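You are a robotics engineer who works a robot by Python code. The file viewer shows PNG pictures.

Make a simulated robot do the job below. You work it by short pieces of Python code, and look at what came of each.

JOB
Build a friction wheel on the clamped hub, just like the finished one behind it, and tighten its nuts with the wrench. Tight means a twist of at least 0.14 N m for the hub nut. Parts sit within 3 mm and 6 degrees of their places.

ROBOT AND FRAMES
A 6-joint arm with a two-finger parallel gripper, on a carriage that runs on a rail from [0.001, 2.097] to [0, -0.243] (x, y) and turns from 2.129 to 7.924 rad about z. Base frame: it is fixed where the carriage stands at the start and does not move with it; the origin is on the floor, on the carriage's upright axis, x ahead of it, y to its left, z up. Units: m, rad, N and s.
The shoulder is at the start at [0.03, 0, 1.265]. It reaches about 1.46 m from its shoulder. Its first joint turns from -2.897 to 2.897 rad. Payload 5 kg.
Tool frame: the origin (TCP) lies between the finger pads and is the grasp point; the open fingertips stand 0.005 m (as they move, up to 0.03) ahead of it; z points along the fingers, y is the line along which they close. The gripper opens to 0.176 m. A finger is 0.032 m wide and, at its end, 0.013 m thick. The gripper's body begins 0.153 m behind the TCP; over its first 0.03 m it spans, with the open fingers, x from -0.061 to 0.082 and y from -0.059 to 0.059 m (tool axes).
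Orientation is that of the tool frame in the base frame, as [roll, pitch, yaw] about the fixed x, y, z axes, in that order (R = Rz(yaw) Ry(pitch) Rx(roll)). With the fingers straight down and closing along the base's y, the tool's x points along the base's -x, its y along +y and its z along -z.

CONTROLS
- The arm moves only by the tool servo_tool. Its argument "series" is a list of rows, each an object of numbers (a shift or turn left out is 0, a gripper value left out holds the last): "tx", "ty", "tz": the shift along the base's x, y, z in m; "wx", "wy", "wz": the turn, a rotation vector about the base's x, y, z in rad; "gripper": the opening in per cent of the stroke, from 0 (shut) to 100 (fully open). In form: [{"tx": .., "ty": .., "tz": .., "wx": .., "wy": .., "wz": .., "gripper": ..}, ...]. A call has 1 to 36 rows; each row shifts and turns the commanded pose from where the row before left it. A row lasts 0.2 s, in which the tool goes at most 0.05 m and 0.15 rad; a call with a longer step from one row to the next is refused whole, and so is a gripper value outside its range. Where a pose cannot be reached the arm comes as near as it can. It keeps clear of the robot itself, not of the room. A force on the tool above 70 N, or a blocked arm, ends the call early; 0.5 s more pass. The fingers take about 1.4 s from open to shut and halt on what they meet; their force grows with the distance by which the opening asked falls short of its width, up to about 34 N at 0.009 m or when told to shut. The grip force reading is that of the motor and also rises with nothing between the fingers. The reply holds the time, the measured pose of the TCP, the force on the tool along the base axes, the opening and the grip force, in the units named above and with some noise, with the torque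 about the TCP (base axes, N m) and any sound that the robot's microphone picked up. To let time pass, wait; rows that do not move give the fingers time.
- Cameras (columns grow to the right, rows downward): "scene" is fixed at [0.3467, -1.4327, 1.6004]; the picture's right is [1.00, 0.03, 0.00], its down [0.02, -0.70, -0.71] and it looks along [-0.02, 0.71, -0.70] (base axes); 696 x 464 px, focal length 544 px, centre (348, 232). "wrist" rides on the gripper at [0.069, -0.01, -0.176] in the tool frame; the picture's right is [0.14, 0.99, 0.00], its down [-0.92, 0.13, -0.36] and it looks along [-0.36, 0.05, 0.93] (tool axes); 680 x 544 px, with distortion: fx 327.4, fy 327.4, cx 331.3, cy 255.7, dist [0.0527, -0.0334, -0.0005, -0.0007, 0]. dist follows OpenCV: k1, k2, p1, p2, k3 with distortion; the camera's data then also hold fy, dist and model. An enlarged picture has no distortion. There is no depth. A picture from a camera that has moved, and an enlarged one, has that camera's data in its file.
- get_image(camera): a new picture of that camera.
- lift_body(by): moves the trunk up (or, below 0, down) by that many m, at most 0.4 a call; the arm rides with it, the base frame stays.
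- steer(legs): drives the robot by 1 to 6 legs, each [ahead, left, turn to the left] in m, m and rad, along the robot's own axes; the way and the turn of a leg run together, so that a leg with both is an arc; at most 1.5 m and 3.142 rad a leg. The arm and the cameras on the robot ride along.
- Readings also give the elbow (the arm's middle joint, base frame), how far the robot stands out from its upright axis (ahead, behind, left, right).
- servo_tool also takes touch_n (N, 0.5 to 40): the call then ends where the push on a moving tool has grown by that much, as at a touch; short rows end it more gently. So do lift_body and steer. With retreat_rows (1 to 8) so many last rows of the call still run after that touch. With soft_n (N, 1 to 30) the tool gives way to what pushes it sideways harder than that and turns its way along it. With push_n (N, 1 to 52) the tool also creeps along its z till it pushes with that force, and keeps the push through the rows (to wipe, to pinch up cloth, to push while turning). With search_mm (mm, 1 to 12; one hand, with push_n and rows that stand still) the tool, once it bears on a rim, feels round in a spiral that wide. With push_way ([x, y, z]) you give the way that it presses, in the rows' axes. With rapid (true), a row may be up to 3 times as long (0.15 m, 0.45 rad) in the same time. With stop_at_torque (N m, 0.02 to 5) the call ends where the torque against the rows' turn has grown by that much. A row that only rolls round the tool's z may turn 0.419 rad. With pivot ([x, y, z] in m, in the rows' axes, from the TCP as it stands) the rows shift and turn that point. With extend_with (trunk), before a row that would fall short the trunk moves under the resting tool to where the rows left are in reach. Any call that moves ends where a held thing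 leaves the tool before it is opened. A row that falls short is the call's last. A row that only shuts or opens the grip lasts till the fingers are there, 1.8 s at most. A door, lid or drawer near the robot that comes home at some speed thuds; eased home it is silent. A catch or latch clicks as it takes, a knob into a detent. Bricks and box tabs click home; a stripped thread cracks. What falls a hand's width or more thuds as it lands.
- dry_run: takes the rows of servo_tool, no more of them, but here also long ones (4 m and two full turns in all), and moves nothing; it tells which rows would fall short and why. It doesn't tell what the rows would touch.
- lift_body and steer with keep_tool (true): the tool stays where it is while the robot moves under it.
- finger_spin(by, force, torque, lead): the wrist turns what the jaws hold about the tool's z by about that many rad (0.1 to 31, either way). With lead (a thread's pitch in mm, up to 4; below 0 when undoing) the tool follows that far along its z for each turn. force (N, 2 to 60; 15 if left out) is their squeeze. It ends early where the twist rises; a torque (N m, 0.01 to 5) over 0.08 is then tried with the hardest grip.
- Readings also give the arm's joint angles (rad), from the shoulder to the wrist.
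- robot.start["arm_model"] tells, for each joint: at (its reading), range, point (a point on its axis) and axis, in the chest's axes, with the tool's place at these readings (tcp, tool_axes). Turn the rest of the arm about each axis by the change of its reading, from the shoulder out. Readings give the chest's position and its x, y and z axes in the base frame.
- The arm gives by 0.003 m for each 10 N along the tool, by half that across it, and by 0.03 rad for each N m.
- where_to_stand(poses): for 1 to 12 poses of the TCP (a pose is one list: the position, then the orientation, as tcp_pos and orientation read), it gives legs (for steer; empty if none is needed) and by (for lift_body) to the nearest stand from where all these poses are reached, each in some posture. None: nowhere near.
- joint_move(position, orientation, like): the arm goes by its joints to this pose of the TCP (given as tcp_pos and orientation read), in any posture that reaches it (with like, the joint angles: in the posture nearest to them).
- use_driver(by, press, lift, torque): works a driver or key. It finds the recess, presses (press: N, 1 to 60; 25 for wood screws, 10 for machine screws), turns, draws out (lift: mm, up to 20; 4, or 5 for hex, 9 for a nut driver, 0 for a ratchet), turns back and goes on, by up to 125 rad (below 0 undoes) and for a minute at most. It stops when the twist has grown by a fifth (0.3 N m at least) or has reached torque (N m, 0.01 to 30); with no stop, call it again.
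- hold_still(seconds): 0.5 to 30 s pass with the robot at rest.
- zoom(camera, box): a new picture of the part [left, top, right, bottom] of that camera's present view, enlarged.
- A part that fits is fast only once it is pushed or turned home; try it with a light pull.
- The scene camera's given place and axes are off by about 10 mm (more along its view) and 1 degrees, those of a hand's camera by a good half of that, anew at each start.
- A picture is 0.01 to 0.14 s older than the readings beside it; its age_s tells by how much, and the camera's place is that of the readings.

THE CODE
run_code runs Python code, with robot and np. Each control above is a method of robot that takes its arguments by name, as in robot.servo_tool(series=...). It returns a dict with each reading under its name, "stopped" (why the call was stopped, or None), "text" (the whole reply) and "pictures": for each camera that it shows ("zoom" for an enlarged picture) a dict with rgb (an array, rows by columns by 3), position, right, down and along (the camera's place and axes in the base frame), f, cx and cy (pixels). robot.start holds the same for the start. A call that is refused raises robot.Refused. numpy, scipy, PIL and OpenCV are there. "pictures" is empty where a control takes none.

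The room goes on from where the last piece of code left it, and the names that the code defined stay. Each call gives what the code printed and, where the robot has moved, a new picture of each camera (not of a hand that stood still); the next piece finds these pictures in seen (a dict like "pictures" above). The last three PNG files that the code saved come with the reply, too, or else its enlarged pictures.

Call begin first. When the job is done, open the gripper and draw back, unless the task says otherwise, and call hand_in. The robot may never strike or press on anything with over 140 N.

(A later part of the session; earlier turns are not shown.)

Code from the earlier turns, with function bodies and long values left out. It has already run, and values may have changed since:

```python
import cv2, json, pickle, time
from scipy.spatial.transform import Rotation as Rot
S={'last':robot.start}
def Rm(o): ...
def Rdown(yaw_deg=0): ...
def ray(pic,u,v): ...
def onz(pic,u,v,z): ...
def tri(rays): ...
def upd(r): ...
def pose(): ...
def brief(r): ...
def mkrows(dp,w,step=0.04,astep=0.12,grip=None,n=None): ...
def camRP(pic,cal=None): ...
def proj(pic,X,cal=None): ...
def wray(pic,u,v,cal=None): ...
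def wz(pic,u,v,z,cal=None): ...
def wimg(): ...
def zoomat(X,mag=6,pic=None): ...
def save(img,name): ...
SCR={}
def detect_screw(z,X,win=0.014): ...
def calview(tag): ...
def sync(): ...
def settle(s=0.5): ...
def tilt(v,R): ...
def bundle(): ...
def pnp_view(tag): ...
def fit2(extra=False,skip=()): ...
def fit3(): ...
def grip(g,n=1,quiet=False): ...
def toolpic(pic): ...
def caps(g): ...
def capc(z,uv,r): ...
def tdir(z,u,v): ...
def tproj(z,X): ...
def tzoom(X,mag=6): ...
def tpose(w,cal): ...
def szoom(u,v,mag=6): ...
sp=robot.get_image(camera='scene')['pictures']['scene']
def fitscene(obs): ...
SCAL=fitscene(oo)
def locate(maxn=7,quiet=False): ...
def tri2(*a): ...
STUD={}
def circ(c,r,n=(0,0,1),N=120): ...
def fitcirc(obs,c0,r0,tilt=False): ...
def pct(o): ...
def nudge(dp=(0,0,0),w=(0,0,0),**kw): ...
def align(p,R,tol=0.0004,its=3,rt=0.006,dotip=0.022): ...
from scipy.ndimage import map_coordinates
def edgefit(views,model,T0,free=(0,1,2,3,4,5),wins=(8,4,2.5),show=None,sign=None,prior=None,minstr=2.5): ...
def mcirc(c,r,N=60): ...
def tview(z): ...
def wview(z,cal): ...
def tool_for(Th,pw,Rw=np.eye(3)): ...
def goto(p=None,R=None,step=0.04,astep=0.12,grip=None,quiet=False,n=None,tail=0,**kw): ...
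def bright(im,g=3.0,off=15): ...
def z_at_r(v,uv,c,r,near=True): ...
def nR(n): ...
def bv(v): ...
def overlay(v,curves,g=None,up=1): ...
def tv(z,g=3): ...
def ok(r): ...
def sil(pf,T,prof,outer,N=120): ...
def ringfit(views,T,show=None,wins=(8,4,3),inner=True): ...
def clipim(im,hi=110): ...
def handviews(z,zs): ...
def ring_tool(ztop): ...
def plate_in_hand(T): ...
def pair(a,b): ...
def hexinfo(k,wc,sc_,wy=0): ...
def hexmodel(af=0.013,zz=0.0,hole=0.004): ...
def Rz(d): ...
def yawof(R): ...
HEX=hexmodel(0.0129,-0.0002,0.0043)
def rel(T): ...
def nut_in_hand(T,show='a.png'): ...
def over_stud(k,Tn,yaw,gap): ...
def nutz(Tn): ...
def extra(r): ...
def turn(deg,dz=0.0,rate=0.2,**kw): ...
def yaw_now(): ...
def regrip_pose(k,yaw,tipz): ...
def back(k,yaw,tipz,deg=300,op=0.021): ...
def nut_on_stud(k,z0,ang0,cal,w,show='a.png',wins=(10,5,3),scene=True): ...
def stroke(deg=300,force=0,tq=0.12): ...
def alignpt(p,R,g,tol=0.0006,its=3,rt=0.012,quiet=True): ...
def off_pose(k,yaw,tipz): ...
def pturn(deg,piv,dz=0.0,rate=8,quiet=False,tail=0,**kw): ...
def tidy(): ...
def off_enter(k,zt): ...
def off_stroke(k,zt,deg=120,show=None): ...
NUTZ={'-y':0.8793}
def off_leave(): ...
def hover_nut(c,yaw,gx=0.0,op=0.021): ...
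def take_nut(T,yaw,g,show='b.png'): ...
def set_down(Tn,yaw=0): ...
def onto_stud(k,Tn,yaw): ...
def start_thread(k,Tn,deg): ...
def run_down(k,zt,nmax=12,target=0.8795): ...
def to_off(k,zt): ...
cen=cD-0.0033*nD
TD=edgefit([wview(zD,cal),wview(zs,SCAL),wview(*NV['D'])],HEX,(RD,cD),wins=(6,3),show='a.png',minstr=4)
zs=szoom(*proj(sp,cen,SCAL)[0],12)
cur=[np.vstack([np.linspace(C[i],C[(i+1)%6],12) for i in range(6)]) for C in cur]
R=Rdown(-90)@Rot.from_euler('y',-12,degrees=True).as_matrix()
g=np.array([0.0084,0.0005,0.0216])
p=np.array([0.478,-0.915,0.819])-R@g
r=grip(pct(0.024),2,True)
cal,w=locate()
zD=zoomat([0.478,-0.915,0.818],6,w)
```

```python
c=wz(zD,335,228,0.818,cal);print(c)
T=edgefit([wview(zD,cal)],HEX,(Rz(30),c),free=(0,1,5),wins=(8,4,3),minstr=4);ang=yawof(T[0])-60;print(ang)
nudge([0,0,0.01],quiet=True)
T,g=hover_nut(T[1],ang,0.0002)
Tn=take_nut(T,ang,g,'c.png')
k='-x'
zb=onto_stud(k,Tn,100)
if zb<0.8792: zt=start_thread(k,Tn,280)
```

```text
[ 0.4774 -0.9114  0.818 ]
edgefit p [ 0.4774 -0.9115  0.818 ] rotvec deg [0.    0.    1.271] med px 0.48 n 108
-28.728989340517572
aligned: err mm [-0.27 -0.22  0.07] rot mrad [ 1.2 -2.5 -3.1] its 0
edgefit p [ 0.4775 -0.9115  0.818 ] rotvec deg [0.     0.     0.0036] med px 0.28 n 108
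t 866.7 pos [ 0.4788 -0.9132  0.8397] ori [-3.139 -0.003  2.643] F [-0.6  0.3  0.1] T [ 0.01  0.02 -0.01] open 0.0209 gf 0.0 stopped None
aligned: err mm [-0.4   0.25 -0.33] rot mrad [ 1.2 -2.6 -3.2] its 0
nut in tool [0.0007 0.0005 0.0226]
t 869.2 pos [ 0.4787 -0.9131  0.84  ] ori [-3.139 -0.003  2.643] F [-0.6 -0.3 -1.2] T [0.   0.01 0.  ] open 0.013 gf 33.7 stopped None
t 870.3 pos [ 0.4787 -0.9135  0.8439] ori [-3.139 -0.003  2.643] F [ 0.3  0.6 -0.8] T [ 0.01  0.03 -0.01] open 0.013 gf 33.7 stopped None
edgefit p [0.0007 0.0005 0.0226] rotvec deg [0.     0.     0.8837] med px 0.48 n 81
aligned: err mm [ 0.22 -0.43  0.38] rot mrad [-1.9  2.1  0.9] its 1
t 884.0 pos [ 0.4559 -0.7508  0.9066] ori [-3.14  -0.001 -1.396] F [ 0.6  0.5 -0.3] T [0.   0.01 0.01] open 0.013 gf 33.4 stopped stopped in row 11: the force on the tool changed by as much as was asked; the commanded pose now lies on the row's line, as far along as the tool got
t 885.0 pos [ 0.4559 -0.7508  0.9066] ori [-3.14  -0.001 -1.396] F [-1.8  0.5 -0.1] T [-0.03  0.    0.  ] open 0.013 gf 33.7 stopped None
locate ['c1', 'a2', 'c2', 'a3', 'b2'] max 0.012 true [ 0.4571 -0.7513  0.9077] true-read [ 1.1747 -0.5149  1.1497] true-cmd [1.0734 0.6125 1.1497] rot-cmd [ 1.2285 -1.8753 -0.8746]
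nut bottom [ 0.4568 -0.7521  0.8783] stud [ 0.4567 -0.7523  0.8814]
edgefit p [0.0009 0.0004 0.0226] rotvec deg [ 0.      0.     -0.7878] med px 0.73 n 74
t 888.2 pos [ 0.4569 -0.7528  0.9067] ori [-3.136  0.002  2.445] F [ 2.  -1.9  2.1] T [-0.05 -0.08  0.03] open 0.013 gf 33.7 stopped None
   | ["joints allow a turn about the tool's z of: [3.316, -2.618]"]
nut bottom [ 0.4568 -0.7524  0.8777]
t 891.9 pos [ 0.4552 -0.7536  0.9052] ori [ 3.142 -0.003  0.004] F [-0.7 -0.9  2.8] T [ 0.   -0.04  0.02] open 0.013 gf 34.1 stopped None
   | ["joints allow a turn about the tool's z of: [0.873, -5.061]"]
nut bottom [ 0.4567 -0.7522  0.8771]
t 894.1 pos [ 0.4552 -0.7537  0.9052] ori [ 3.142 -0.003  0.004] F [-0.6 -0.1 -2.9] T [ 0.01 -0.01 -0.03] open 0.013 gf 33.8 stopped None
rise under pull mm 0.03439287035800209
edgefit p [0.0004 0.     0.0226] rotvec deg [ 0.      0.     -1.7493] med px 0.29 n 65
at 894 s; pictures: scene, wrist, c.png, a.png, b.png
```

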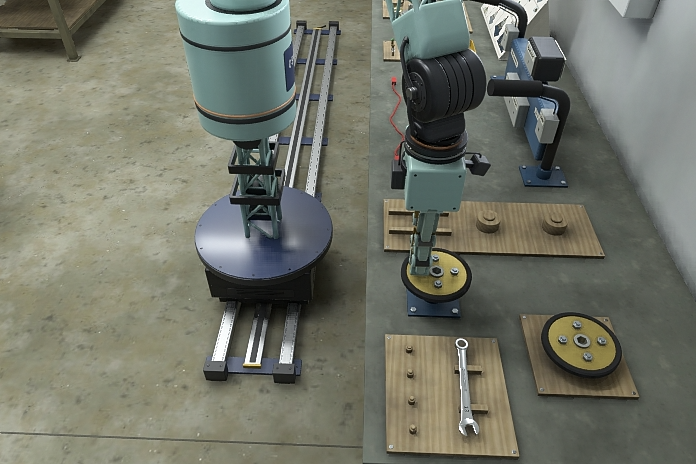

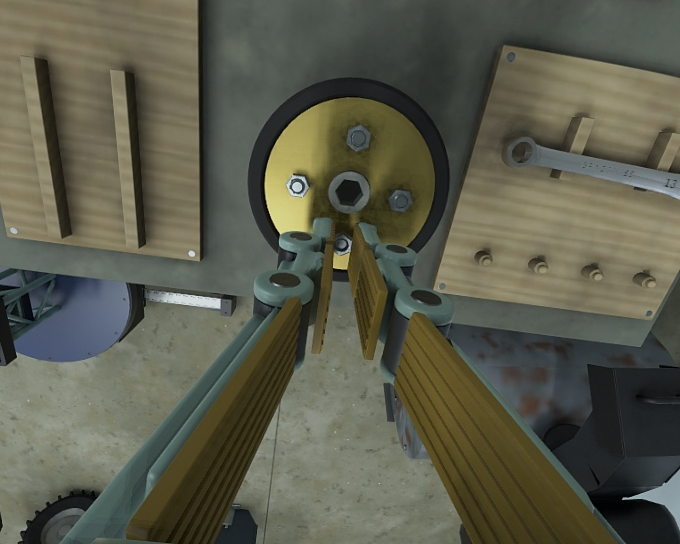

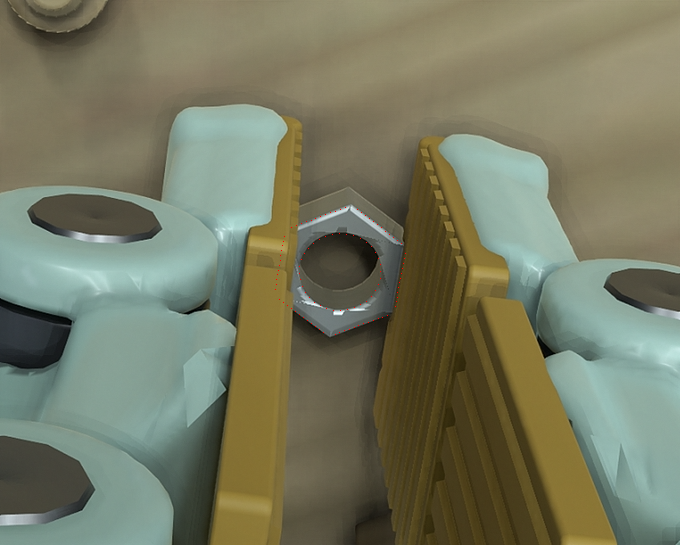

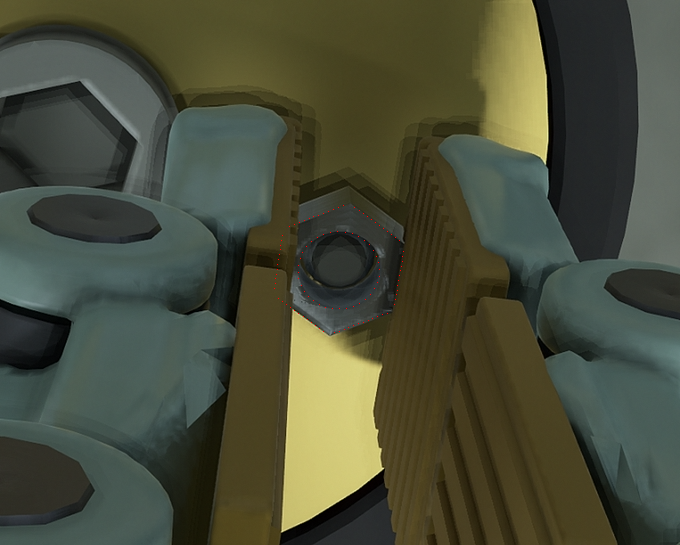

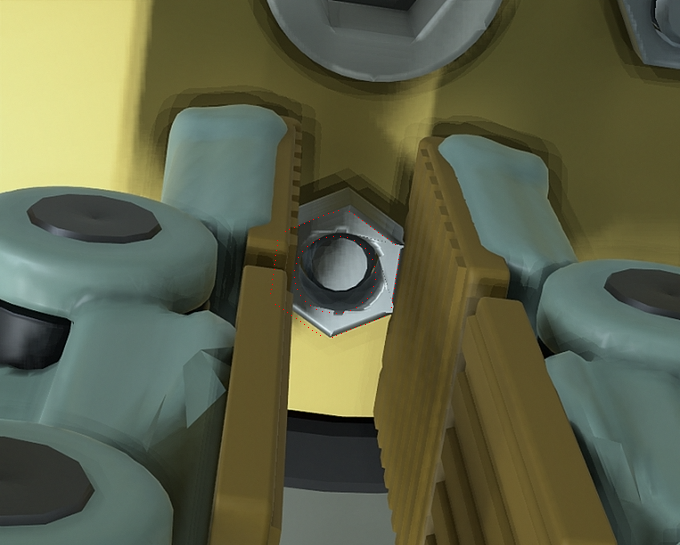

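```python
zm,a=to_off(k,0.8842)
zt=run_down(k,zm,12);NUTZ[k]=zt
```

```text
yaw -179.8244973438929 turn 239.8244973438929
t 900.6 pos [ 0.4572 -0.753   0.9182] ori [-3.139 -0.005 -2.084] F [ 0.5 -0.4  0.2] T [0.   0.02 0.01] open 0.0213 gf 0.1 stopped None
   | ["joints allow a turn about the tool's z of: [5.061, -0.873]"]
aligned: err mm [-0.19  0.56  0.4 ] rot mrad [-3.8  3.1  1.9] its 3
t 908.4 pos [ 0.4502 -0.7611  0.9065] ori [ 3.141 -0.064 -2.097] F [ 0.3  0.7 -0.1] T [-0.01 -0.01 -0.03] open 0.0183 gf 0.1 stopped None
aligned: err mm [-0.2  -0.06  0.48] rot mrad [-3.7  3.2  2. ] its 1
edgefit p [ 0.4567 -0.7523  0.8843] rotvec deg [0.     0.     0.8029] med px 0.49 n 104
-x nut top 0.8843 corner angle 0.8
t 914.5 pos [ 0.4513 -0.7448  0.9045] ori [ 3.141 -0.065  2.095] F [ 2.   1.7 -0.8] T [ 0.05 -0.05  0.03] open 0.0132 gf 8.3 stopped None
aligned: err mm [0.04 0.67 0.06] rot mrad [-4.9  0.7  1.6] its 0
edgefit p [ 0.4567 -0.7523  0.8838] rotvec deg [0.     0.     0.8052] med px 0.51 n 103
-x nut top 0.8838 corner angle 0.8
expected 0.88393
t 923.6 pos [ 0.4509 -0.7443  0.904 ] ori [-3.14  -0.075  2.096] F [0.  3.3 0.3] T [0.07 0.06 0.  ] open 0.0133 gf 10.6 stopped None
aligned: err mm [-0.12 -0.16 -0.18] rot mrad [-0.2  0.2  0. ] its 0
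edgefit p [ 0.4567 -0.7523  0.8837] rotvec deg [0.   0.   0.35] med px 0.26 n 103
-x nut top 0.8837 corner angle 0.4
expected 0.88351
t 933.0 pos [ 0.4505 -0.7453  0.905 ] ori [-3.141 -0.069  2.095] F [4.3 0.3 0.9] T [ 0.14 -0.14  0.04] open 0.0135 gf 11.0 stopped None
aligned: err mm [-0.67  0.2  -0.46] rot mrad [-0.1  1.   0.7] its 0
edgefit p [ 0.4567 -0.7523  0.8831] rotvec deg [0.     0.     0.5032] med px 0.52 n 104
-x nut top 0.8831 corner angle 0.5
expected 0.88309
t 942.3 pos [ 0.4505 -0.7438  0.9042] ori [ 3.135 -0.072  2.094] F [ 1.1  4.4 -0.3] T [0.14 0.   0.03] open 0.0133 gf 10.7 stopped None
aligned: err mm [-0.3  -0.26 -0.27] rot mrad [-3.6 -1.7  0.5] its 1
edgefit p [ 0.4567 -0.7523  0.8828] rotvec deg [0.     0.     0.3398] med px 0.66 n 104
-x nut top 0.8828 corner angle 0.3
expected 0.88268
t 952.8 pos [ 0.4515 -0.7449  0.9023] ori [ 3.139 -0.067  2.094] F [ 3.3 -0.9 -0.9] T [ 0.01 -0.04  0.02] open 0.0133 gf 10.7 stopped None
aligned: err mm [0.39 0.   0.07] rot mrad [-0.4  1.3 -2.1] its 1
edgefit p [ 0.4567 -0.7523  0.8822] rotvec deg [0.     0.     0.7934] med px 0.67 n 105
-x nut top 0.8822 corner angle 0.8
expected 0.88226
t 963.0 pos [ 0.4507 -0.7447  0.902 ] ori [-3.14  -0.065  2.091] F [ 2.6 -2.2  0.9] T [-0.03 -0.07 -0.01] open 0.013 gf 11.2 stopped None
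aligned: err mm [-0.33  0.21 -0.45] rot mrad [-0.   4.5  1. ] its 0
edgefit p [ 0.4567 -0.7523  0.8821] rotvec deg [ 0.     0.    -0.172] med px 0.49 n 104
-x nut top 0.8821 corner angle -0.2
expected 0.88184
t 972.4 pos [ 0.4519 -0.7446  0.9035] ori [ 3.14  -0.064  2.093] F [ 3.3  0.  -0.7] T [ 0.02 -0.08  0.02] open 0.013 gf 10.6 stopped None
aligned: err mm [-0.08  0.11 -0.37] rot mrad [-3.3 -0.   1.1] its 0
edgefit p [ 0.4567 -0.7523  0.8816] rotvec deg [0.     0.     0.0493] med px 0.27 n 104
-x nut top 0.8816 corner angle 0.0
expected 0.88143
t 981.7 pos [ 0.4513 -0.7451  0.9023] ori [-3.141 -0.081  2.093] F [ 2.8  1.6 -0.2] T [ 0.02 -0.05  0.03] open 0.0132 gf 11.2 stopped None
aligned: err mm [0.05 0.12 0.  ] rot mrad [-3.8 -1.7 -1.3] its 1
edgefit p [ 0.4567 -0.7523  0.8811] rotvec deg [0.     0.     0.1812] med px 0.51 n 101
-x nut top 0.8811 corner angle 0.2
expected 0.88101
t 992.0 pos [ 0.4515 -0.7432  0.9023] ori [ 3.138 -0.067  2.098] F [ 1.6  1.4 -0.2] T [ 0.06 -0.05  0.  ] open 0.013 gf 10.0 stopped None
aligned: err mm [-0.5  -0.12 -0.08] rot mrad [-2.7  1.7  1.7] its 0
edgefit p [ 0.4567 -0.7523  0.8807] rotvec deg [0.     0.     0.3894] med px 0.97 n 108
-x nut top 0.8807 corner angle 0.4
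expected 0.88059
t 1001.5 pos [ 0.4513 -0.7445  0.9017] ori [-3.141 -0.066  2.093] F [ 2.6 -1.8  0.1] T [-0.03 -0.02  0.  ] open 0.0131 gf 10.6 stopped None
aligned: err mm [-0.04 -0.28 -0.02] rot mrad [-3.9  0.7  0.3] its 0
edgefit p [ 0.4567 -0.7523  0.8804] rotvec deg [ 0.      0.     -0.2972] med px 0.73 n 105
-x nut top 0.8804 corner angle -0.3
expected 0.88018
t 1010.7 pos [ 0.4516 -0.7454  0.9019] ori [ 3.14  -0.065  2.091] F [3.3 0.5 0. ] T [-0.03 -0.05  0.05] open 0.0134 gf 11.1 stopped None
aligned: err mm [-0.61  0.39 -0.36] rot mrad [-1.9  1.5 -1.1] its 0
edgefit p [ 0.4567 -0.7523  0.8798] rotvec deg [0.   0.   0.26] med px 0.23 n 108
-x nut top 0.8798 corner angle 0.3
expected 0.87976
t 1019.7 pos [ 0.4515 -0.7442  0.9024] ori [ 3.138 -0.072  2.095] F [ 0.5  1.  -0.1] T [-0.01 -0.08  0.02] open 0.0132 gf 10.8 stopped None
aligned: err mm [-0.61 -0.13 -0.37] rot mrad [-1.5  0.6  2.4] its 0
edgefit p [ 0.4567 -0.7523  0.8795] rotvec deg [0.     0.     0.1175] med px 0.6 n 108
-x nut top 0.8795 corner angle 0.1
expected 0.87934
at 1025 s; pictures: scene, wrist, a.png
```

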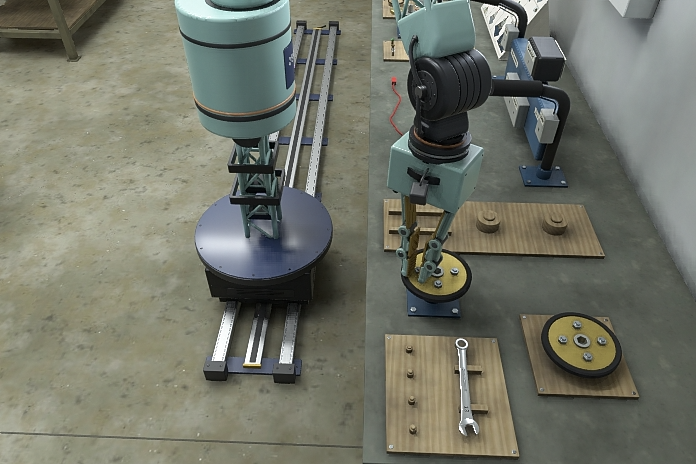

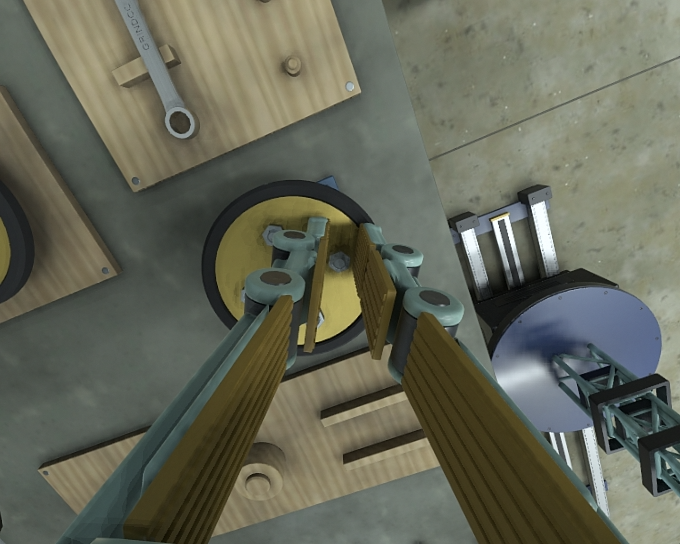

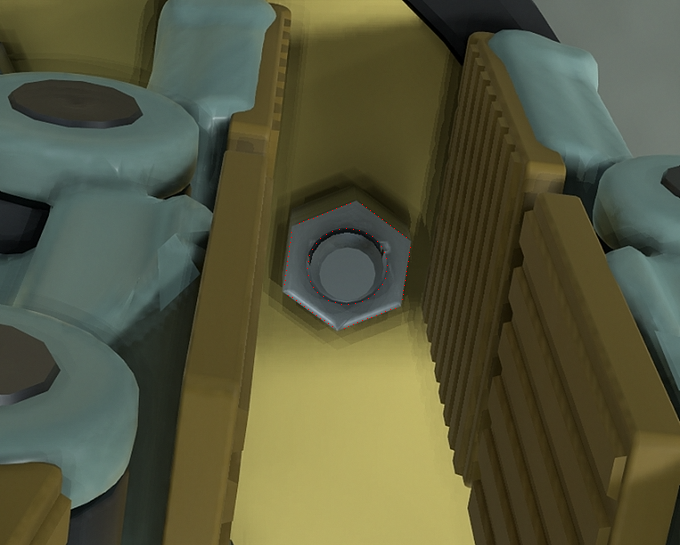

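```python
off_leave()
goto([0.55,-0.76,0.945],Rdown(0),grip=100,quiet=True);settle(0.8);cal,w=locate();tidy()
def nuts_all(cal,w,angs,show='n.png',z0=0.8793):
    out={};ims=[]
    for k in STUD:
        X=np.r_[STUD[k][:2],z0];z=zoomat(X,6,w);zs=szoom(*proj(sp,X,SCAL)[0],12)
        T=edgefit([wview(z,cal),wview(zs,SCAL)],HEX[:1],(Rz(angs[k]),X),free=(0,1,2,5),wins=(6,3,2),minstr=4);out[k]=T
        ims.append(np.vstack([z['rgb'][152:392,220:460],zs['rgb'][112:352,228:468]]))
    save(np.hstack(ims),show);return out
NA={'-x':0,'+x':0,'-y':30,'+y':30}
NT=nuts_all(cal,w,NA)
goto([0.60,-0.95,0.93],Rdown(0),quiet=True);goto([0.595,-0.95,0.885],quiet=True,step=0.02);settle(0.8);cal,w=locate()
W={}
W['ringT']=(zoomat([0.53,-0.875,0.833],6,w),cal);W['openT']=(zoomat([0.53,-1.03,0.83],6,w),cal);W['allT']=(zoomat([0.53,-0.95,0.83],2,w),cal)
save(np.hstack([W['ringT'][0]['rgb'],W['openT'][0]['rgb']]),'a.png')
```

```text
locate ['b2', 'a3', 'b4', 'c3', 'b3', 'c4', 'c1'] max 0.038 true [ 0.5493 -0.7603  0.9488] true-read [-0.6451  1.1406  0.8343] true-cmd [-0.7451 -0.2594  3.8343] rot-cmd [-1.193   2.3645  1.4704]
edgefit p [ 0.4567 -0.7522  0.8792] rotvec deg [ 0.      0.     -0.0788] med px 0.2 n 144
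edgefit p [ 0.5207 -0.7523  0.8788] rotvec deg [ 0.      0.     -0.6646] med px 0.26 n 143
edgefit p [ 0.4887 -0.7843  0.8791] rotvec deg [ 0.      0.     -0.1809] med px 0.33 n 143
edgefit p [ 0.4888 -0.7205  0.8789] rotvec deg [0.     0.     0.1242] med px 0.55 n 144
locate ['b1', 'a3', 'a4', 'b3', 'c3'] max 0.042 true [ 0.5948 -0.9496  0.8849] true-read [-0.6965  0.6708  1.7454] true-cmd [-0.1965  0.3708 -0.0546] rot-cmd [-1.4295  2.1752  1.5162]
at 1034 s; pictures: scene, wrist, n.png, a.png
```

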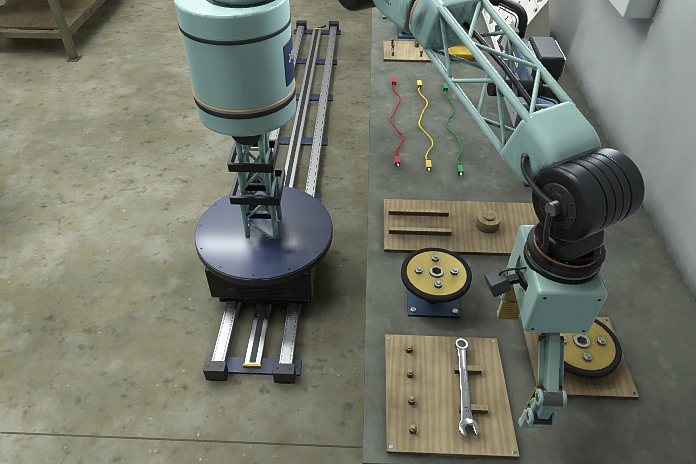

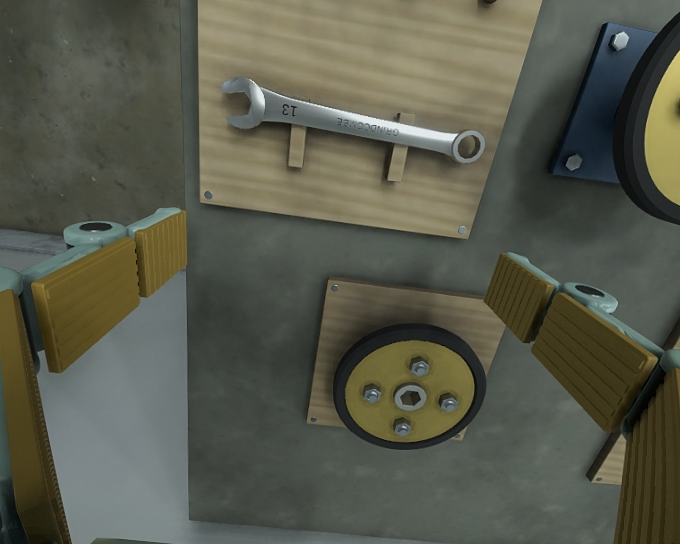

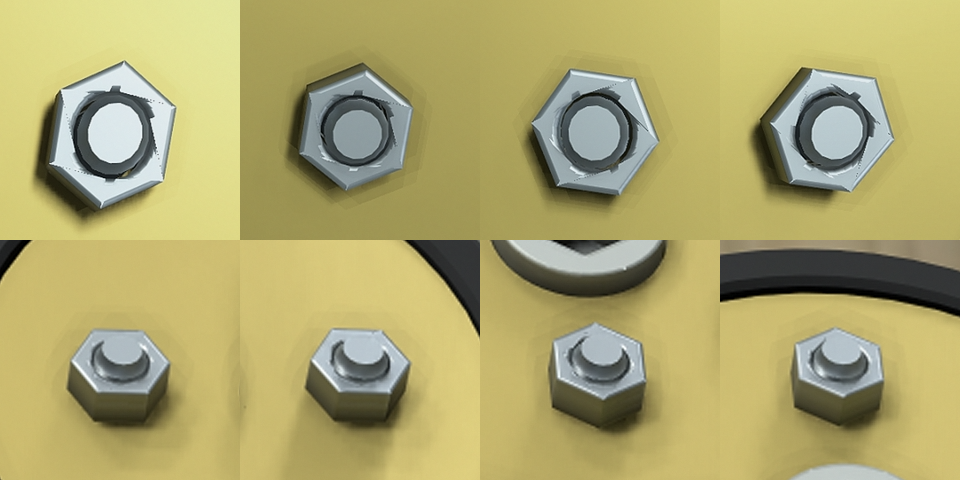

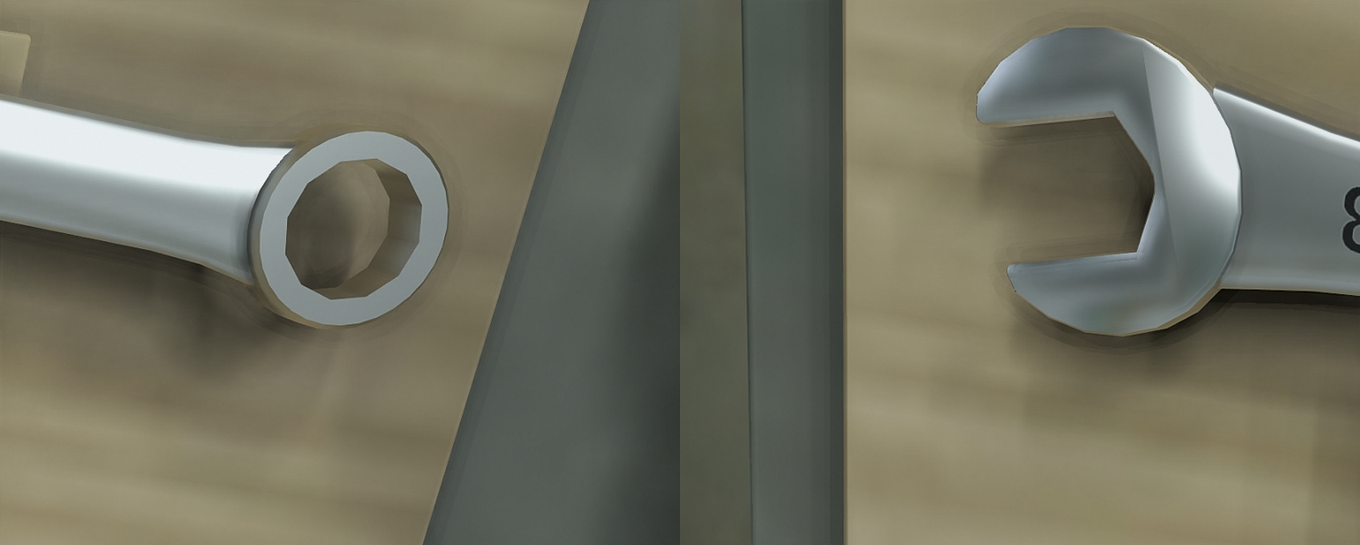

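```python
W['openS']=(szoom(*proj(sp,[0.53,-1.03,0.83],SCAL)[0],12),SCAL)
goto([0.50,-0.95,0.93],quiet=True)
R=Rot.from_euler('y',-35,degrees=True).as_matrix()@Rdown(0)
goto([0.47,-0.95,0.875],R,quiet=True,astep=0.08,step=0.02);settle(1.0);cal,w=locate()
W['side']=(zoomat([0.53,-0.95,0.83],2.2,w),cal);W['openSide']=(zoomat([0.53,-1.03,0.83],6,w),cal);W['ringSide']=(zoomat([0.53,-0.875,0.833],6,w),cal)
save(W['side'][0]['rgb'],'a.png');save(np.hstack([W['openSide'][0]['rgb'],W['ringSide'][0]['rgb']]),'b.png');save(W['openS'][0]['rgb'],'c.png')
```

```text
locate ['b1', 'a3', 'a4', 'b2', 'a1', 'a2'] max 0.021 true [ 0.4704 -0.9501  0.8754] true-read [-0.0184  1.315   2.6445] true-cmd [ 0.3816 -0.085   0.4445] rot-cmd [-1.1098 -2.6187  3.1877]
at 1038 s; pictures: scene, wrist, a.png, b.png, c.png
```

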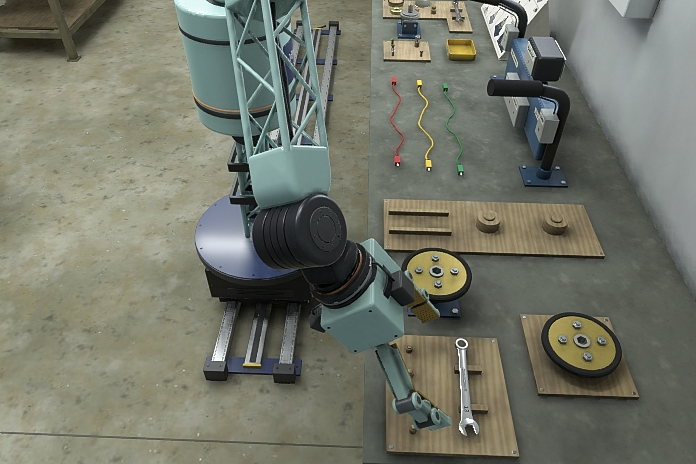

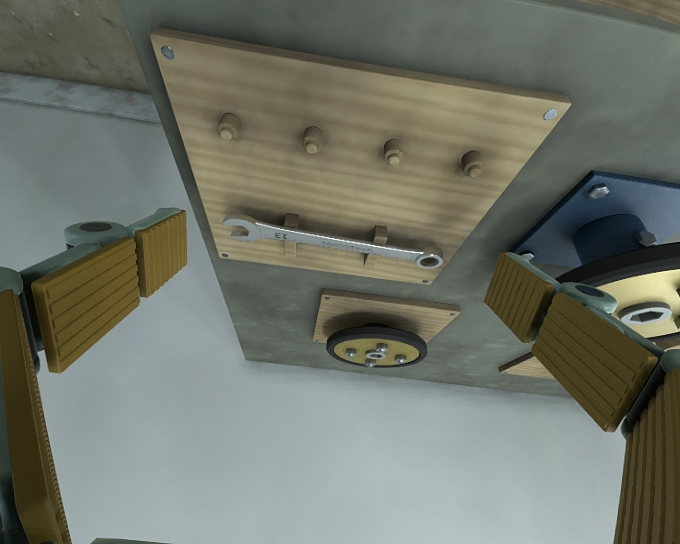

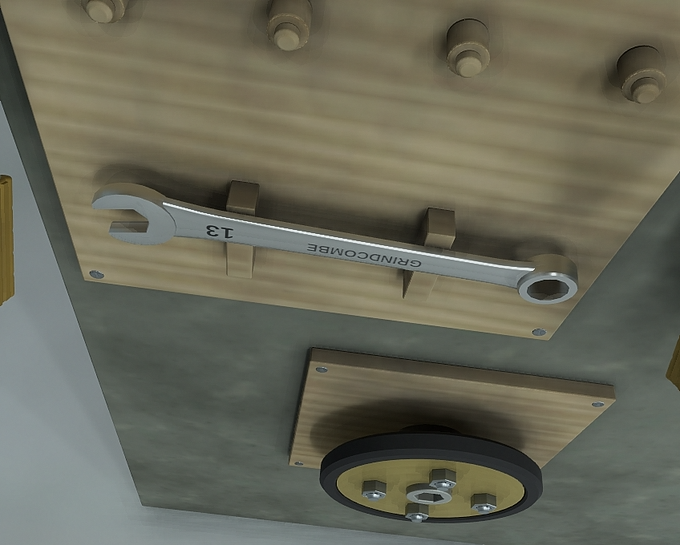

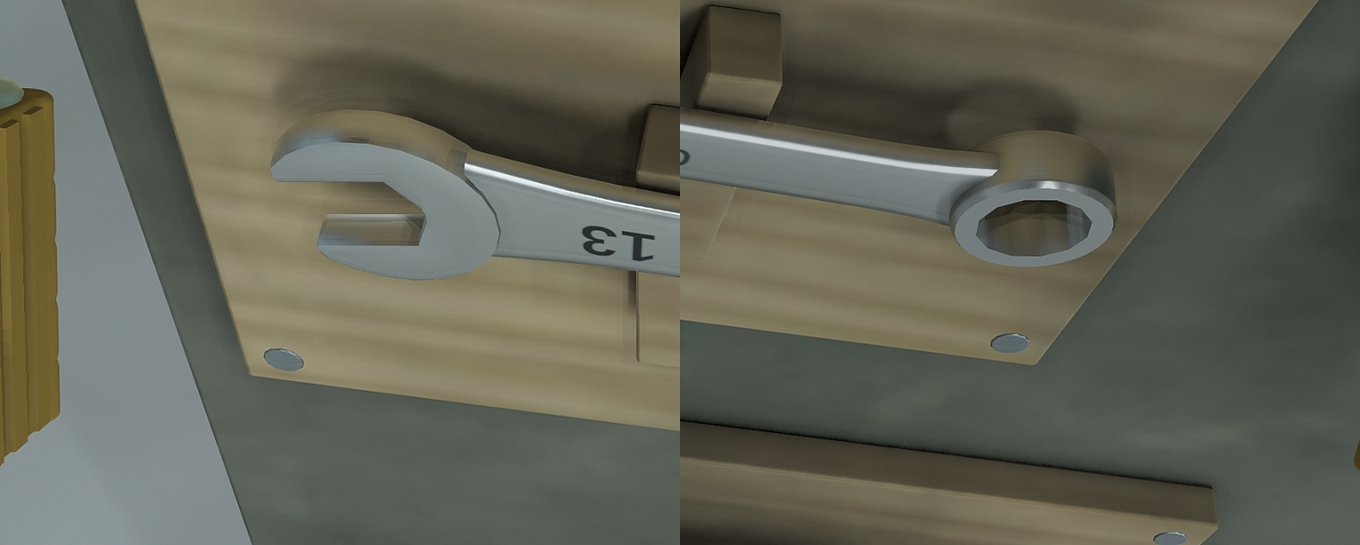

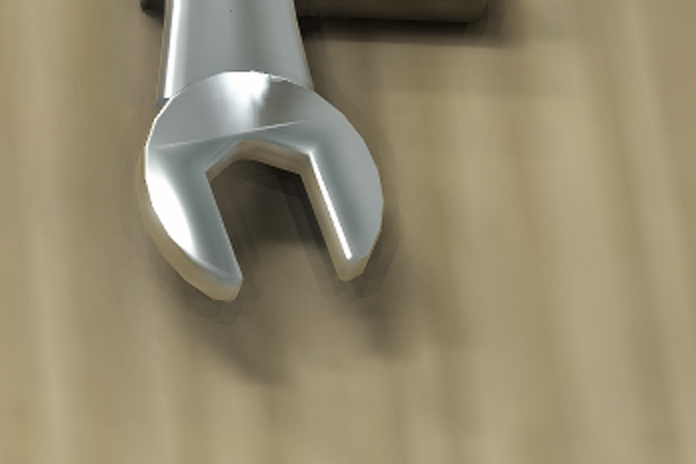

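```python
goto([0.50,-0.95,0.90],quiet=True,step=0.02);goto([0.50,-0.95,0.92],Rdown(0),quiet=True,astep=0.08)
JP={}
for n,a,b,c in [('tipA',(300,123),(274,181),(240,283)),('corA',(434,114),(383,182),(206,173)),('corB',(457,253),(419,245),(310,152)),('tipB',(329,266),(319,247),(350,263))]:
    JP[n],e=tri2((W['openT'],a),(W['openSide'],b),(W['openS'],c));print(n,JP[n],e)
zw=np.mean([v[2] for v in JP.values()])
def Wz(v,uv,z=None): return wz(v[0],*uv,zw if z is None else z,v[1])
for uv in [(473,175),(473,197),(410,27),(440,335),(560,185),(535,88),(542,289)]: print(uv,Wz(W['openT'],uv))
dA=JP['tipA']-JP['corA'];dB=JP['tipB']-JP['corB'];print('dirs',np.degrees(np.arctan2(dA[1],dA[0])),np.degrees(np.arctan2(dB[1],dB[0])),'len',np.linalg.norm(dA),np.linalg.norm(dB))
u=(dA+dB)[:2];u/=np.linalg.norm(u);nn=np.array([-u[1],u[0]]);print('gap',(JP['corB']-JP['corA'])[:2]@nn,(JP['tipB']-JP['tipA'])[:2]@nn)
# thickness of the head: far jaw's inner wall
top=Wz(W['openSide'],(370,246));p_,d_=wray(W['openSide'][0],376,214,W['openSide'][1]);t=((top-p_)[:2]@nn)/(d_[:2]@nn);print('wall',top,p_+t*d_)
print('ring top');fitcirc([(W['ringT'],[(260,240),(368,131),(446,205),(340,324)]),(W['ringSide'],[(273,226),(352,189),(434,222),(350,267)])],[0.53,-0.875,0.835],0.01)
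print('neck',tri2((W['openT'],(535,88)),(W['openSide'],(465,163))))
save(cv2.resize(W['allT'][0]['rgb'],None,fx=2,fy=2,interpolation=cv2.INTER_CUBIC)[250:800],'a.png')
```

```text
tipA [ 0.5165 -1.036   0.8282] [0.22 0.22 0.31]
corA [ 0.5138 -1.0221  0.8284] [0.11 0.09 0.09]
corB [ 0.5269 -1.019   0.8282] [0.09 0.19 0.23]
tipB [ 0.5302 -1.0326  0.8278] [0.14 0.26 0.24]
(473, 175) [ 0.5191 -1.0178  0.8282]
(473, 197) [ 0.5212 -1.0177  0.8282]
(410, 27) [ 0.5061 -1.0249  0.8282]
(440, 335) [ 0.5353 -1.0205  0.8282]
(560, 185) [ 0.5188 -1.0087  0.8282]
(535, 88) [ 0.51   -1.0118  0.8282]
(542, 289) [ 0.5292 -1.0099  0.8282]
dirs -78.9615850369495 -76.39495312446431 len 0.01416943251179009 0.014067285605636455
gap 0.013452878880505037 0.014085164847331293
wall [ 0.5283 -1.0255  0.8282] [ 0.5284 -1.026   0.8229]
ring top
c [ 0.5261 -0.8745  0.8305] D 0.02 n [0. 0.] rms 0.27
neck (array([ 0.5099, -1.0121,  0.8268]), array([0.02, 0.02]))
at 1041 s; pictures: scene, wrist, a.png
```

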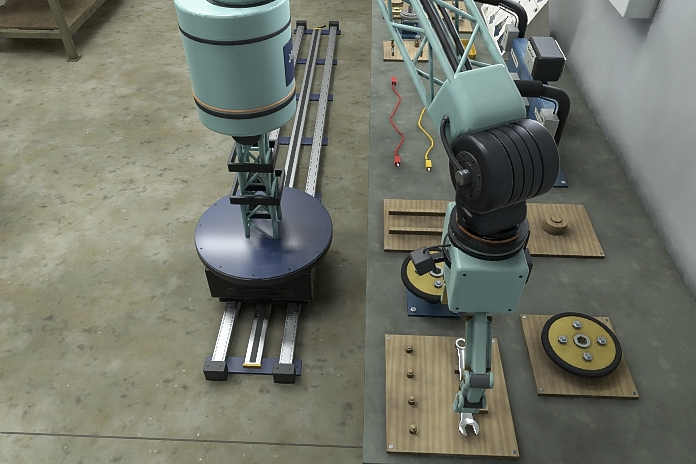

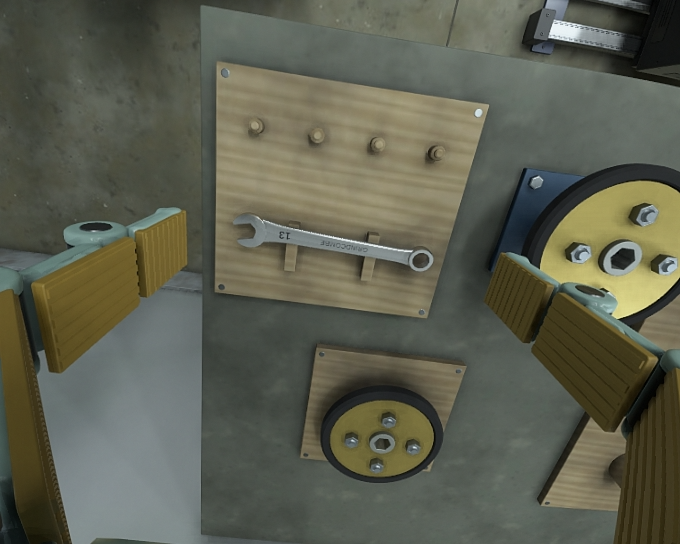

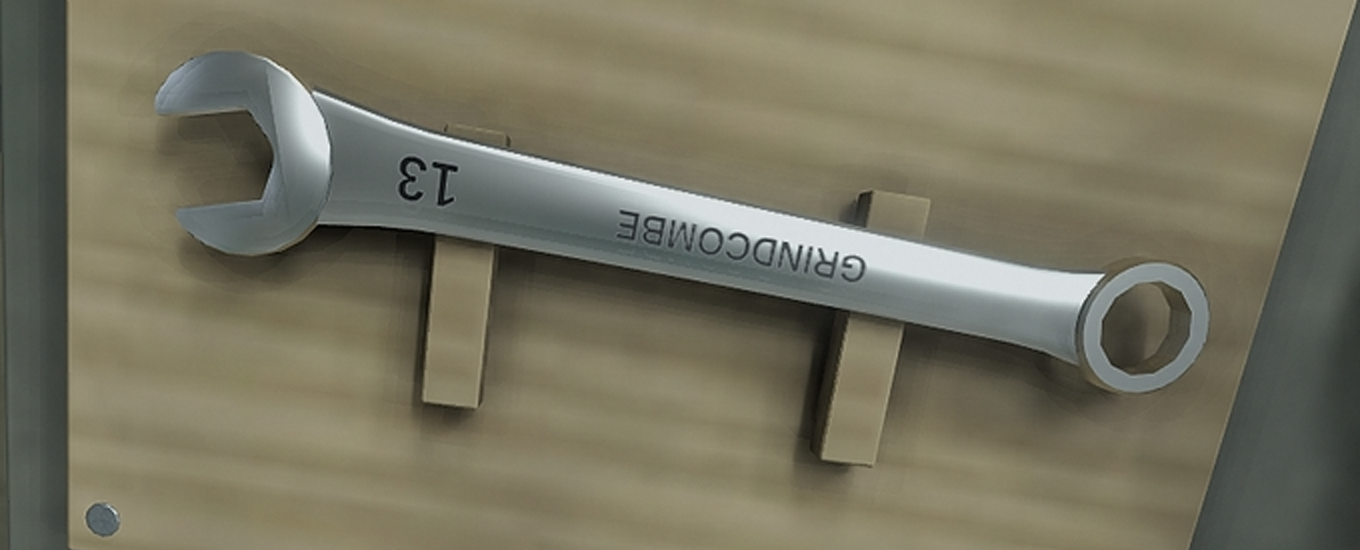

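```python
def A2(u,v,z): return wz(W['allT'][0],u/2,(v+250)/2,z,W['allT'][1])
for n,uv in [('r1a',(423,402)),('r1b',(477,407)),('r2a',(822,459)),('r2b',(873,465)),('r2c',(872,191)),('r2d',(930,199))]: print(n,A2(*uv,0.8235))
im=W['allT'][0]['rgb'].astype(np.float32)
# shank edges by colour (steel is bluish-grey, wood is warm)
E=[]
for y in np.arange(-0.975,-0.929,0.005):
    xs=np.arange(0.510,0.537,0.00005);P=np.c_[xs,0*xs+y,0*xs+0.826];uv=proj(W['allT'][0],P,W['allT'][1])-0.5
    val=np.stack([map_coordinates(im[...,c],[uv[:,1],uv[:,0]],order=1) for c in range(3)],-1)
    m=(val[:,2]-val[:,0])>-12;i=np.where(m)[0];E.append((y,xs[i[0]],xs[i[-1]]));print(round(y,3),xs[i[0]].round(4),xs[i[-1]].round(4),round(xs[i[-1]]-xs[i[0]],4))
E=np.array(E);cf=np.polyfit(E[:,0],E[:,1:].mean(1),1);print(cf,np.degrees(np.arctan2(1,cf[0])))
```

```text
r1a [ 0.555  -0.9912  0.8235]
r1b [ 0.5545 -0.9819  0.8235]
r2a [ 0.5549 -0.9214  0.8235]
r2b [ 0.5547 -0.9123  0.8235]
r2c [ 0.5116 -0.9219  0.8235]
r2d [ 0.5115 -0.9123  0.8235]
-0.975 0.514 0.5318 0.0178
-0.97 0.5143 0.5309 0.0166
-0.965 0.5147 0.5305 0.0158
-0.96 0.515 0.53 0.0149
-0.955 0.5153 0.5298 0.0145
-0.95 0.5156 0.5297 0.014
-0.945 0.516 0.5298 0.0138
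-0.94 0.5163 0.5324 0.016
-0.935 0.5166 0.5325 0.0159
-0.93 0.5168 0.5338 0.017
[0.0544 0.5752] 86.88479392512036
at 1041 s; pictures: none, as the robot has not moved
```

```python
def poly(pts,n=8):
    P=[];N=[]
    for a,b in zip(pts[:-1],pts[1:]):
        t=(b-a)/np.linalg.norm(b-a);m=max(2,int(np.linalg.norm(b-a)/0.0006))
        for s in np.linspace(0.1,0.9,m): P.append(a+s*(b-a));N.append([t[1],-t[0],0])
    return np.array(P),np.array(N)
vT=W['openT']
inner=np.array([Wz(vT,q,0.8282) for q in [(303,122.5),(434,113.5),(473,175),(473,197),(457,253),(332,265.5)]])
outA=np.array([Wz(vT,q,0.8282) for q in [(298,103),(312,73),(339,48),(374,32),(413,27),(452,33),(487,52),(518,78)]])
outB=np.array([Wz(vT,q,0.8282) for q in [(336,289),(361,311),(398,326),(440,331),(482,323),(517,303)]])
uA=inner[0]-inner[1];uB=inner[5]-inner[4];u=uA/np.linalg.norm(uA)+uB/np.linalg.norm(uB);u/=np.linalg.norm(u)
print(np.degrees(np.arctan2(uA[1],uA[0])),np.degrees(np.arctan2(uB[1],uB[0])))
RW=Rz(np.degrees(np.arctan2(u[1],u[0])));OW=(inner[1]+inner[4])/2+0.00387*u
L=lambda P:(P-OW)@RW
print(L(inner)*1000,L(outA)*1000,L(outB)*1000,yawof(RW),OW)
JAW=[poly(L(inner)),poly(L(outA)),poly(L(outB))]
TW=edgefit([wview(*vT)],JAW,(RW,OW),free=(0,1,5),wins=(4,2),show='a.png')
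GW=np.array([0.5230,-0.944,0.8255]);R=Rdown(88.1);g=np.array([0,0.0005,0.019]);p=GW-R@g
goto([p[0],p[1],0.90],R,grip=pct(0.028),astep=0.12,quiet=True);goto(p+[0,0,0.02],R,step=0.01,quiet=True)
cal,w=alignpt(p+[0,0,0.02],R,g,tol=0.0006,rt=0.006);tidy()
r=nudge([0,0,-0.02],step=0.002,touch_n=3)
cal,w=alignpt(p,R,g,tol=0.0006,rt=0.008,its=2);locate()
save(w['rgb'],'b.png')
```

```text
-78.51439684412013 -76.81144467642548
[[ 9.9538 -6.9067  0.    ]
 [-3.7908 -6.7024  0.    ]
 [-6.8818 -0.638   0.    ]
 [-6.5366  1.4494  0.    ]
 [-3.9492  6.7024  0.    ]
 [ 9.5435  6.903   0.    ]] [[ 10.1164  -8.7483   0.    ]
 [  8.1306 -11.388    0.    ]
 [  4.9176 -13.4481   0.    ]
 [  1.062  -14.6192   0.    ]
 [ -3.0074 -14.7648   0.    ]
 [ -6.9024 -13.9193   0.    ]
 [-10.2034 -11.9251   0.    ]
 [-13.0122  -9.3094   0.    ]] [[ 9.5559  9.2296  0.    ]
 [ 7.2906 11.5983  0.    ]
 [ 3.5935 13.387   0.    ]
 [-0.8316 14.2285  0.    ]
 [-5.4761 13.7773  0.    ]
 [-9.5442 12.083   0.    ]] -77.66292076027281 [ 0.5212 -1.0243  0.8282]
edgefit p [ 0.5211 -1.0243  0.8282] rotvec deg [ 0.      0.     -0.1669] med px 0.39 n 129
aligned: err mm [ 0.45  0.28 -0.18] rot mrad [-4.1 -2.2 -1.1] its 1
t 1048.9 pos [ 0.5232 -0.9459  0.844 ] ori [ 3.14   0.004 -1.602] F [ 0.   0.2 -0.4] T [-0.03 -0.03  0.  ] open 0.0274 gf 0.2 stopped None
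aligned: err mm [0.42 0.11 0.11] rot mrad [-4.6 -2.4 -1.1] its 1
locate ['b1', 'a4', 'a1'] max 0.011 true [ 0.5231 -0.9442  0.8444] true-read [0.8254 2.1826 0.6981] true-cmd [-0.3159  0.0662  0.4854] rot-cmd [4.7091 2.4733 1.0803]
at 1051 s; pictures: scene, wrist, a.png, b.png
```

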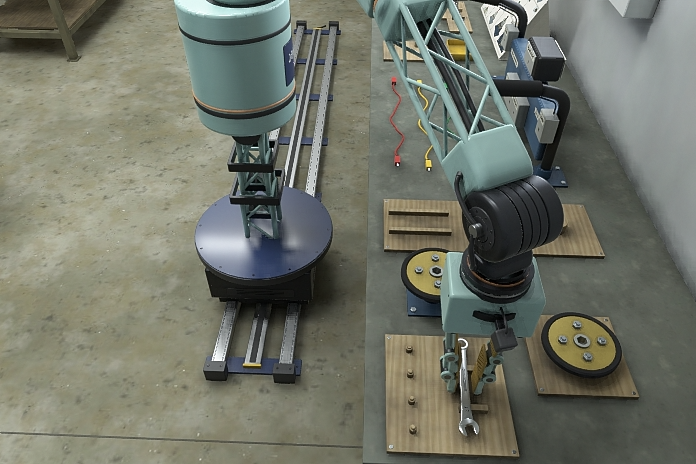

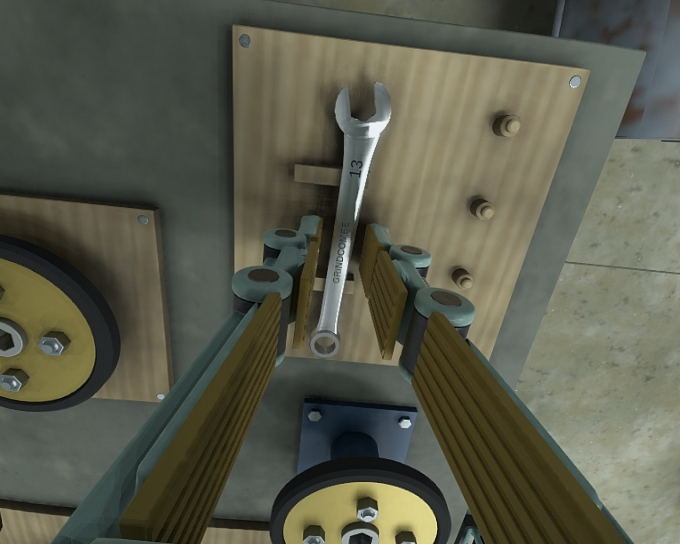

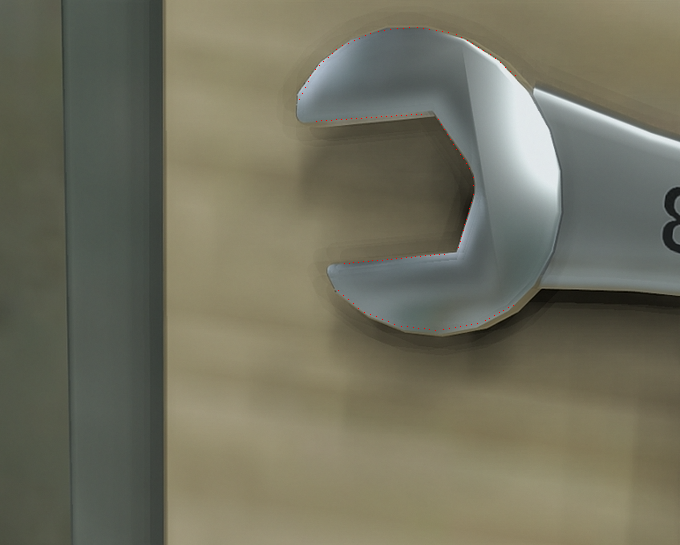

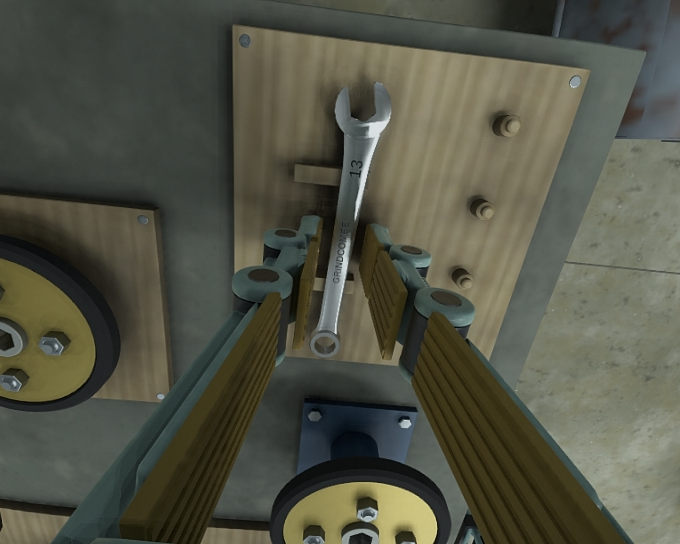

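```python
WPICK=(S['tp'].copy(),S['tR'].copy());WH0=rel(TW);print(WH0)
r=grip(pct(0.017),1,True);r=grip(0,3);r=settle(0.6);brief(r)
r=nudge([0,0,0.006],step=0.002,tail=2);assert ok(r)
r=nudge([0,0,0.02],step=0.005,tail=2);r=settle(0.8);brief(r);cal,w=locate()
def jaw_in_hand(T,show='a.png',scene=True,free=(0,1,2,5),wins=(10,4,2.5)):
    z=tzoom(T[1],5);tp,tR=S['tp'].copy(),S['tR'].copy();vs=[tview(z)]
    if scene:
        zs=szoom(*proj(sp,tp+tR@T[1],SCAL)[0],12);vs.append((zs['rgb'],lambda X:proj(zs,X@tR.T+tp,SCAL)))
    return edgefit(vs,JAW,T,free=free,wins=wins,show=show)
WH=jaw_in_hand(WH0);print(WH)
# sensor noise with the wrench in free air
D=[]
for i in range(12):
    r=settle(0.5);D.append(r['ft_force']+r['ft_torque'])
D=np.array(D);print(D.mean(0),D.std(0))
D=[]
for i in range(5):
    r=settle(3);D.append(r['ft_force']+r['ft_torque'])
D=np.array(D);print(D.mean(0),D.std(0));print(r['text'])
```

```text
(array([[ 0.9702, -0.2421, -0.0046],
       [-0.2421, -0.9703,  0.0026],
       [-0.0051, -0.0014, -1.    ]]), array([ 0.0802, -0.0006,  0.0158]))
t 1053.1 pos [ 0.5238 -0.9448  0.8432] ori [ 3.14   0.004 -1.602] F [ 0.  -0.4  0.2] T [-0.02 -0.02 -0.02] open 0.0136 gf 33.9 stopped None
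t 1053.7 pos [ 0.5238 -0.9448  0.8432] ori [ 3.14   0.004 -1.602] F [0.4 0.  0. ] T [ 0.   -0.03  0.02] open 0.0136 gf 33.5 stopped None
t 1055.0 pos [ 0.5223 -0.9459  0.8494] ori [ 3.14   0.004 -1.602] F [ 0.6  0.3 -1. ] T [ 0.02  0.01 -0.01] open 0.0136 gf 33.8 stopped None
t 1056.5 pos [ 0.5234 -0.9453  0.8681] ori [ 3.14   0.004 -1.602] F [-0.1  0.4 -0.7] T [ 0.05  0.   -0.01] open 0.0136 gf 33.4 stopped None
t 1057.3 pos [ 0.5234 -0.9452  0.8683] ori [ 3.14   0.004 -1.602] F [ 0.3  0.2 -0.3] T [ 0.02 -0.02  0.01] open 0.0136 gf 33.8 stopped None
locate ['a2', 'b1', 'b2', 'a4', 'a1'] max 0.03 true [ 0.5237 -0.9437  0.8698] true-read [0.3315 1.4797 1.5304] true-cmd [ 0.2902  0.5633 -0.0824] rot-cmd [4.4384 2.0589 1.0856]
edgefit p [ 0.0803 -0.0018  0.0154] rotvec deg [-0.    -0.    -0.313] med px 0.62 n 270
(array([[ 0.9689, -0.2474, -0.0046],
       [-0.2474, -0.9689,  0.0027],
       [-0.0051, -0.0014, -1.    ]]), array([ 0.0803, -0.0018,  0.0154]))
[-0.0917  0.2167 -1.0583  0.0117  0.0042  0.0033] [0.553  0.2339 0.5408 0.0146 0.0243 0.0236]
[-0.3   -0.44  -0.44   0.    -0.004 -0.012] [0.4472 0.4499 0.2154 0.0155 0.0102 0.0248]
t: 1078.4
tcp_pos: [0.5234, -0.9452, 0.8682]
orientation: [3.14, 0.004, -1.602]
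ft_force: [-0.7, -1.0, -0.3]
mean force: [-0.05, -0.01, -0.68]
ft_torque: [0.0, 0.0, -0.04]
opening: 0.0136
gripper_force: 33.6
joint angles: [1.089, 1.29, 0.0, 0.799, 0.0, 1.058, -2.628]
elbow: [0.3253, -0.5651, 1.3956]
trunk travel left (down, up): [-0.225, 0.125]
robot x, y, heading: [-0.0014, -0.0014, 0.002]
stands out: [0.589, 0.247, 2.327, 1.035]
chest position: [-0.0001, -0.0001, 1.2583]
chest axes: [[1.0, 0.0, 0.0], [0.0, 1.0, 0.0], [0.0, 0.0, 1.0]]
at 1078 s; pictures: scene, wrist, a.png
```

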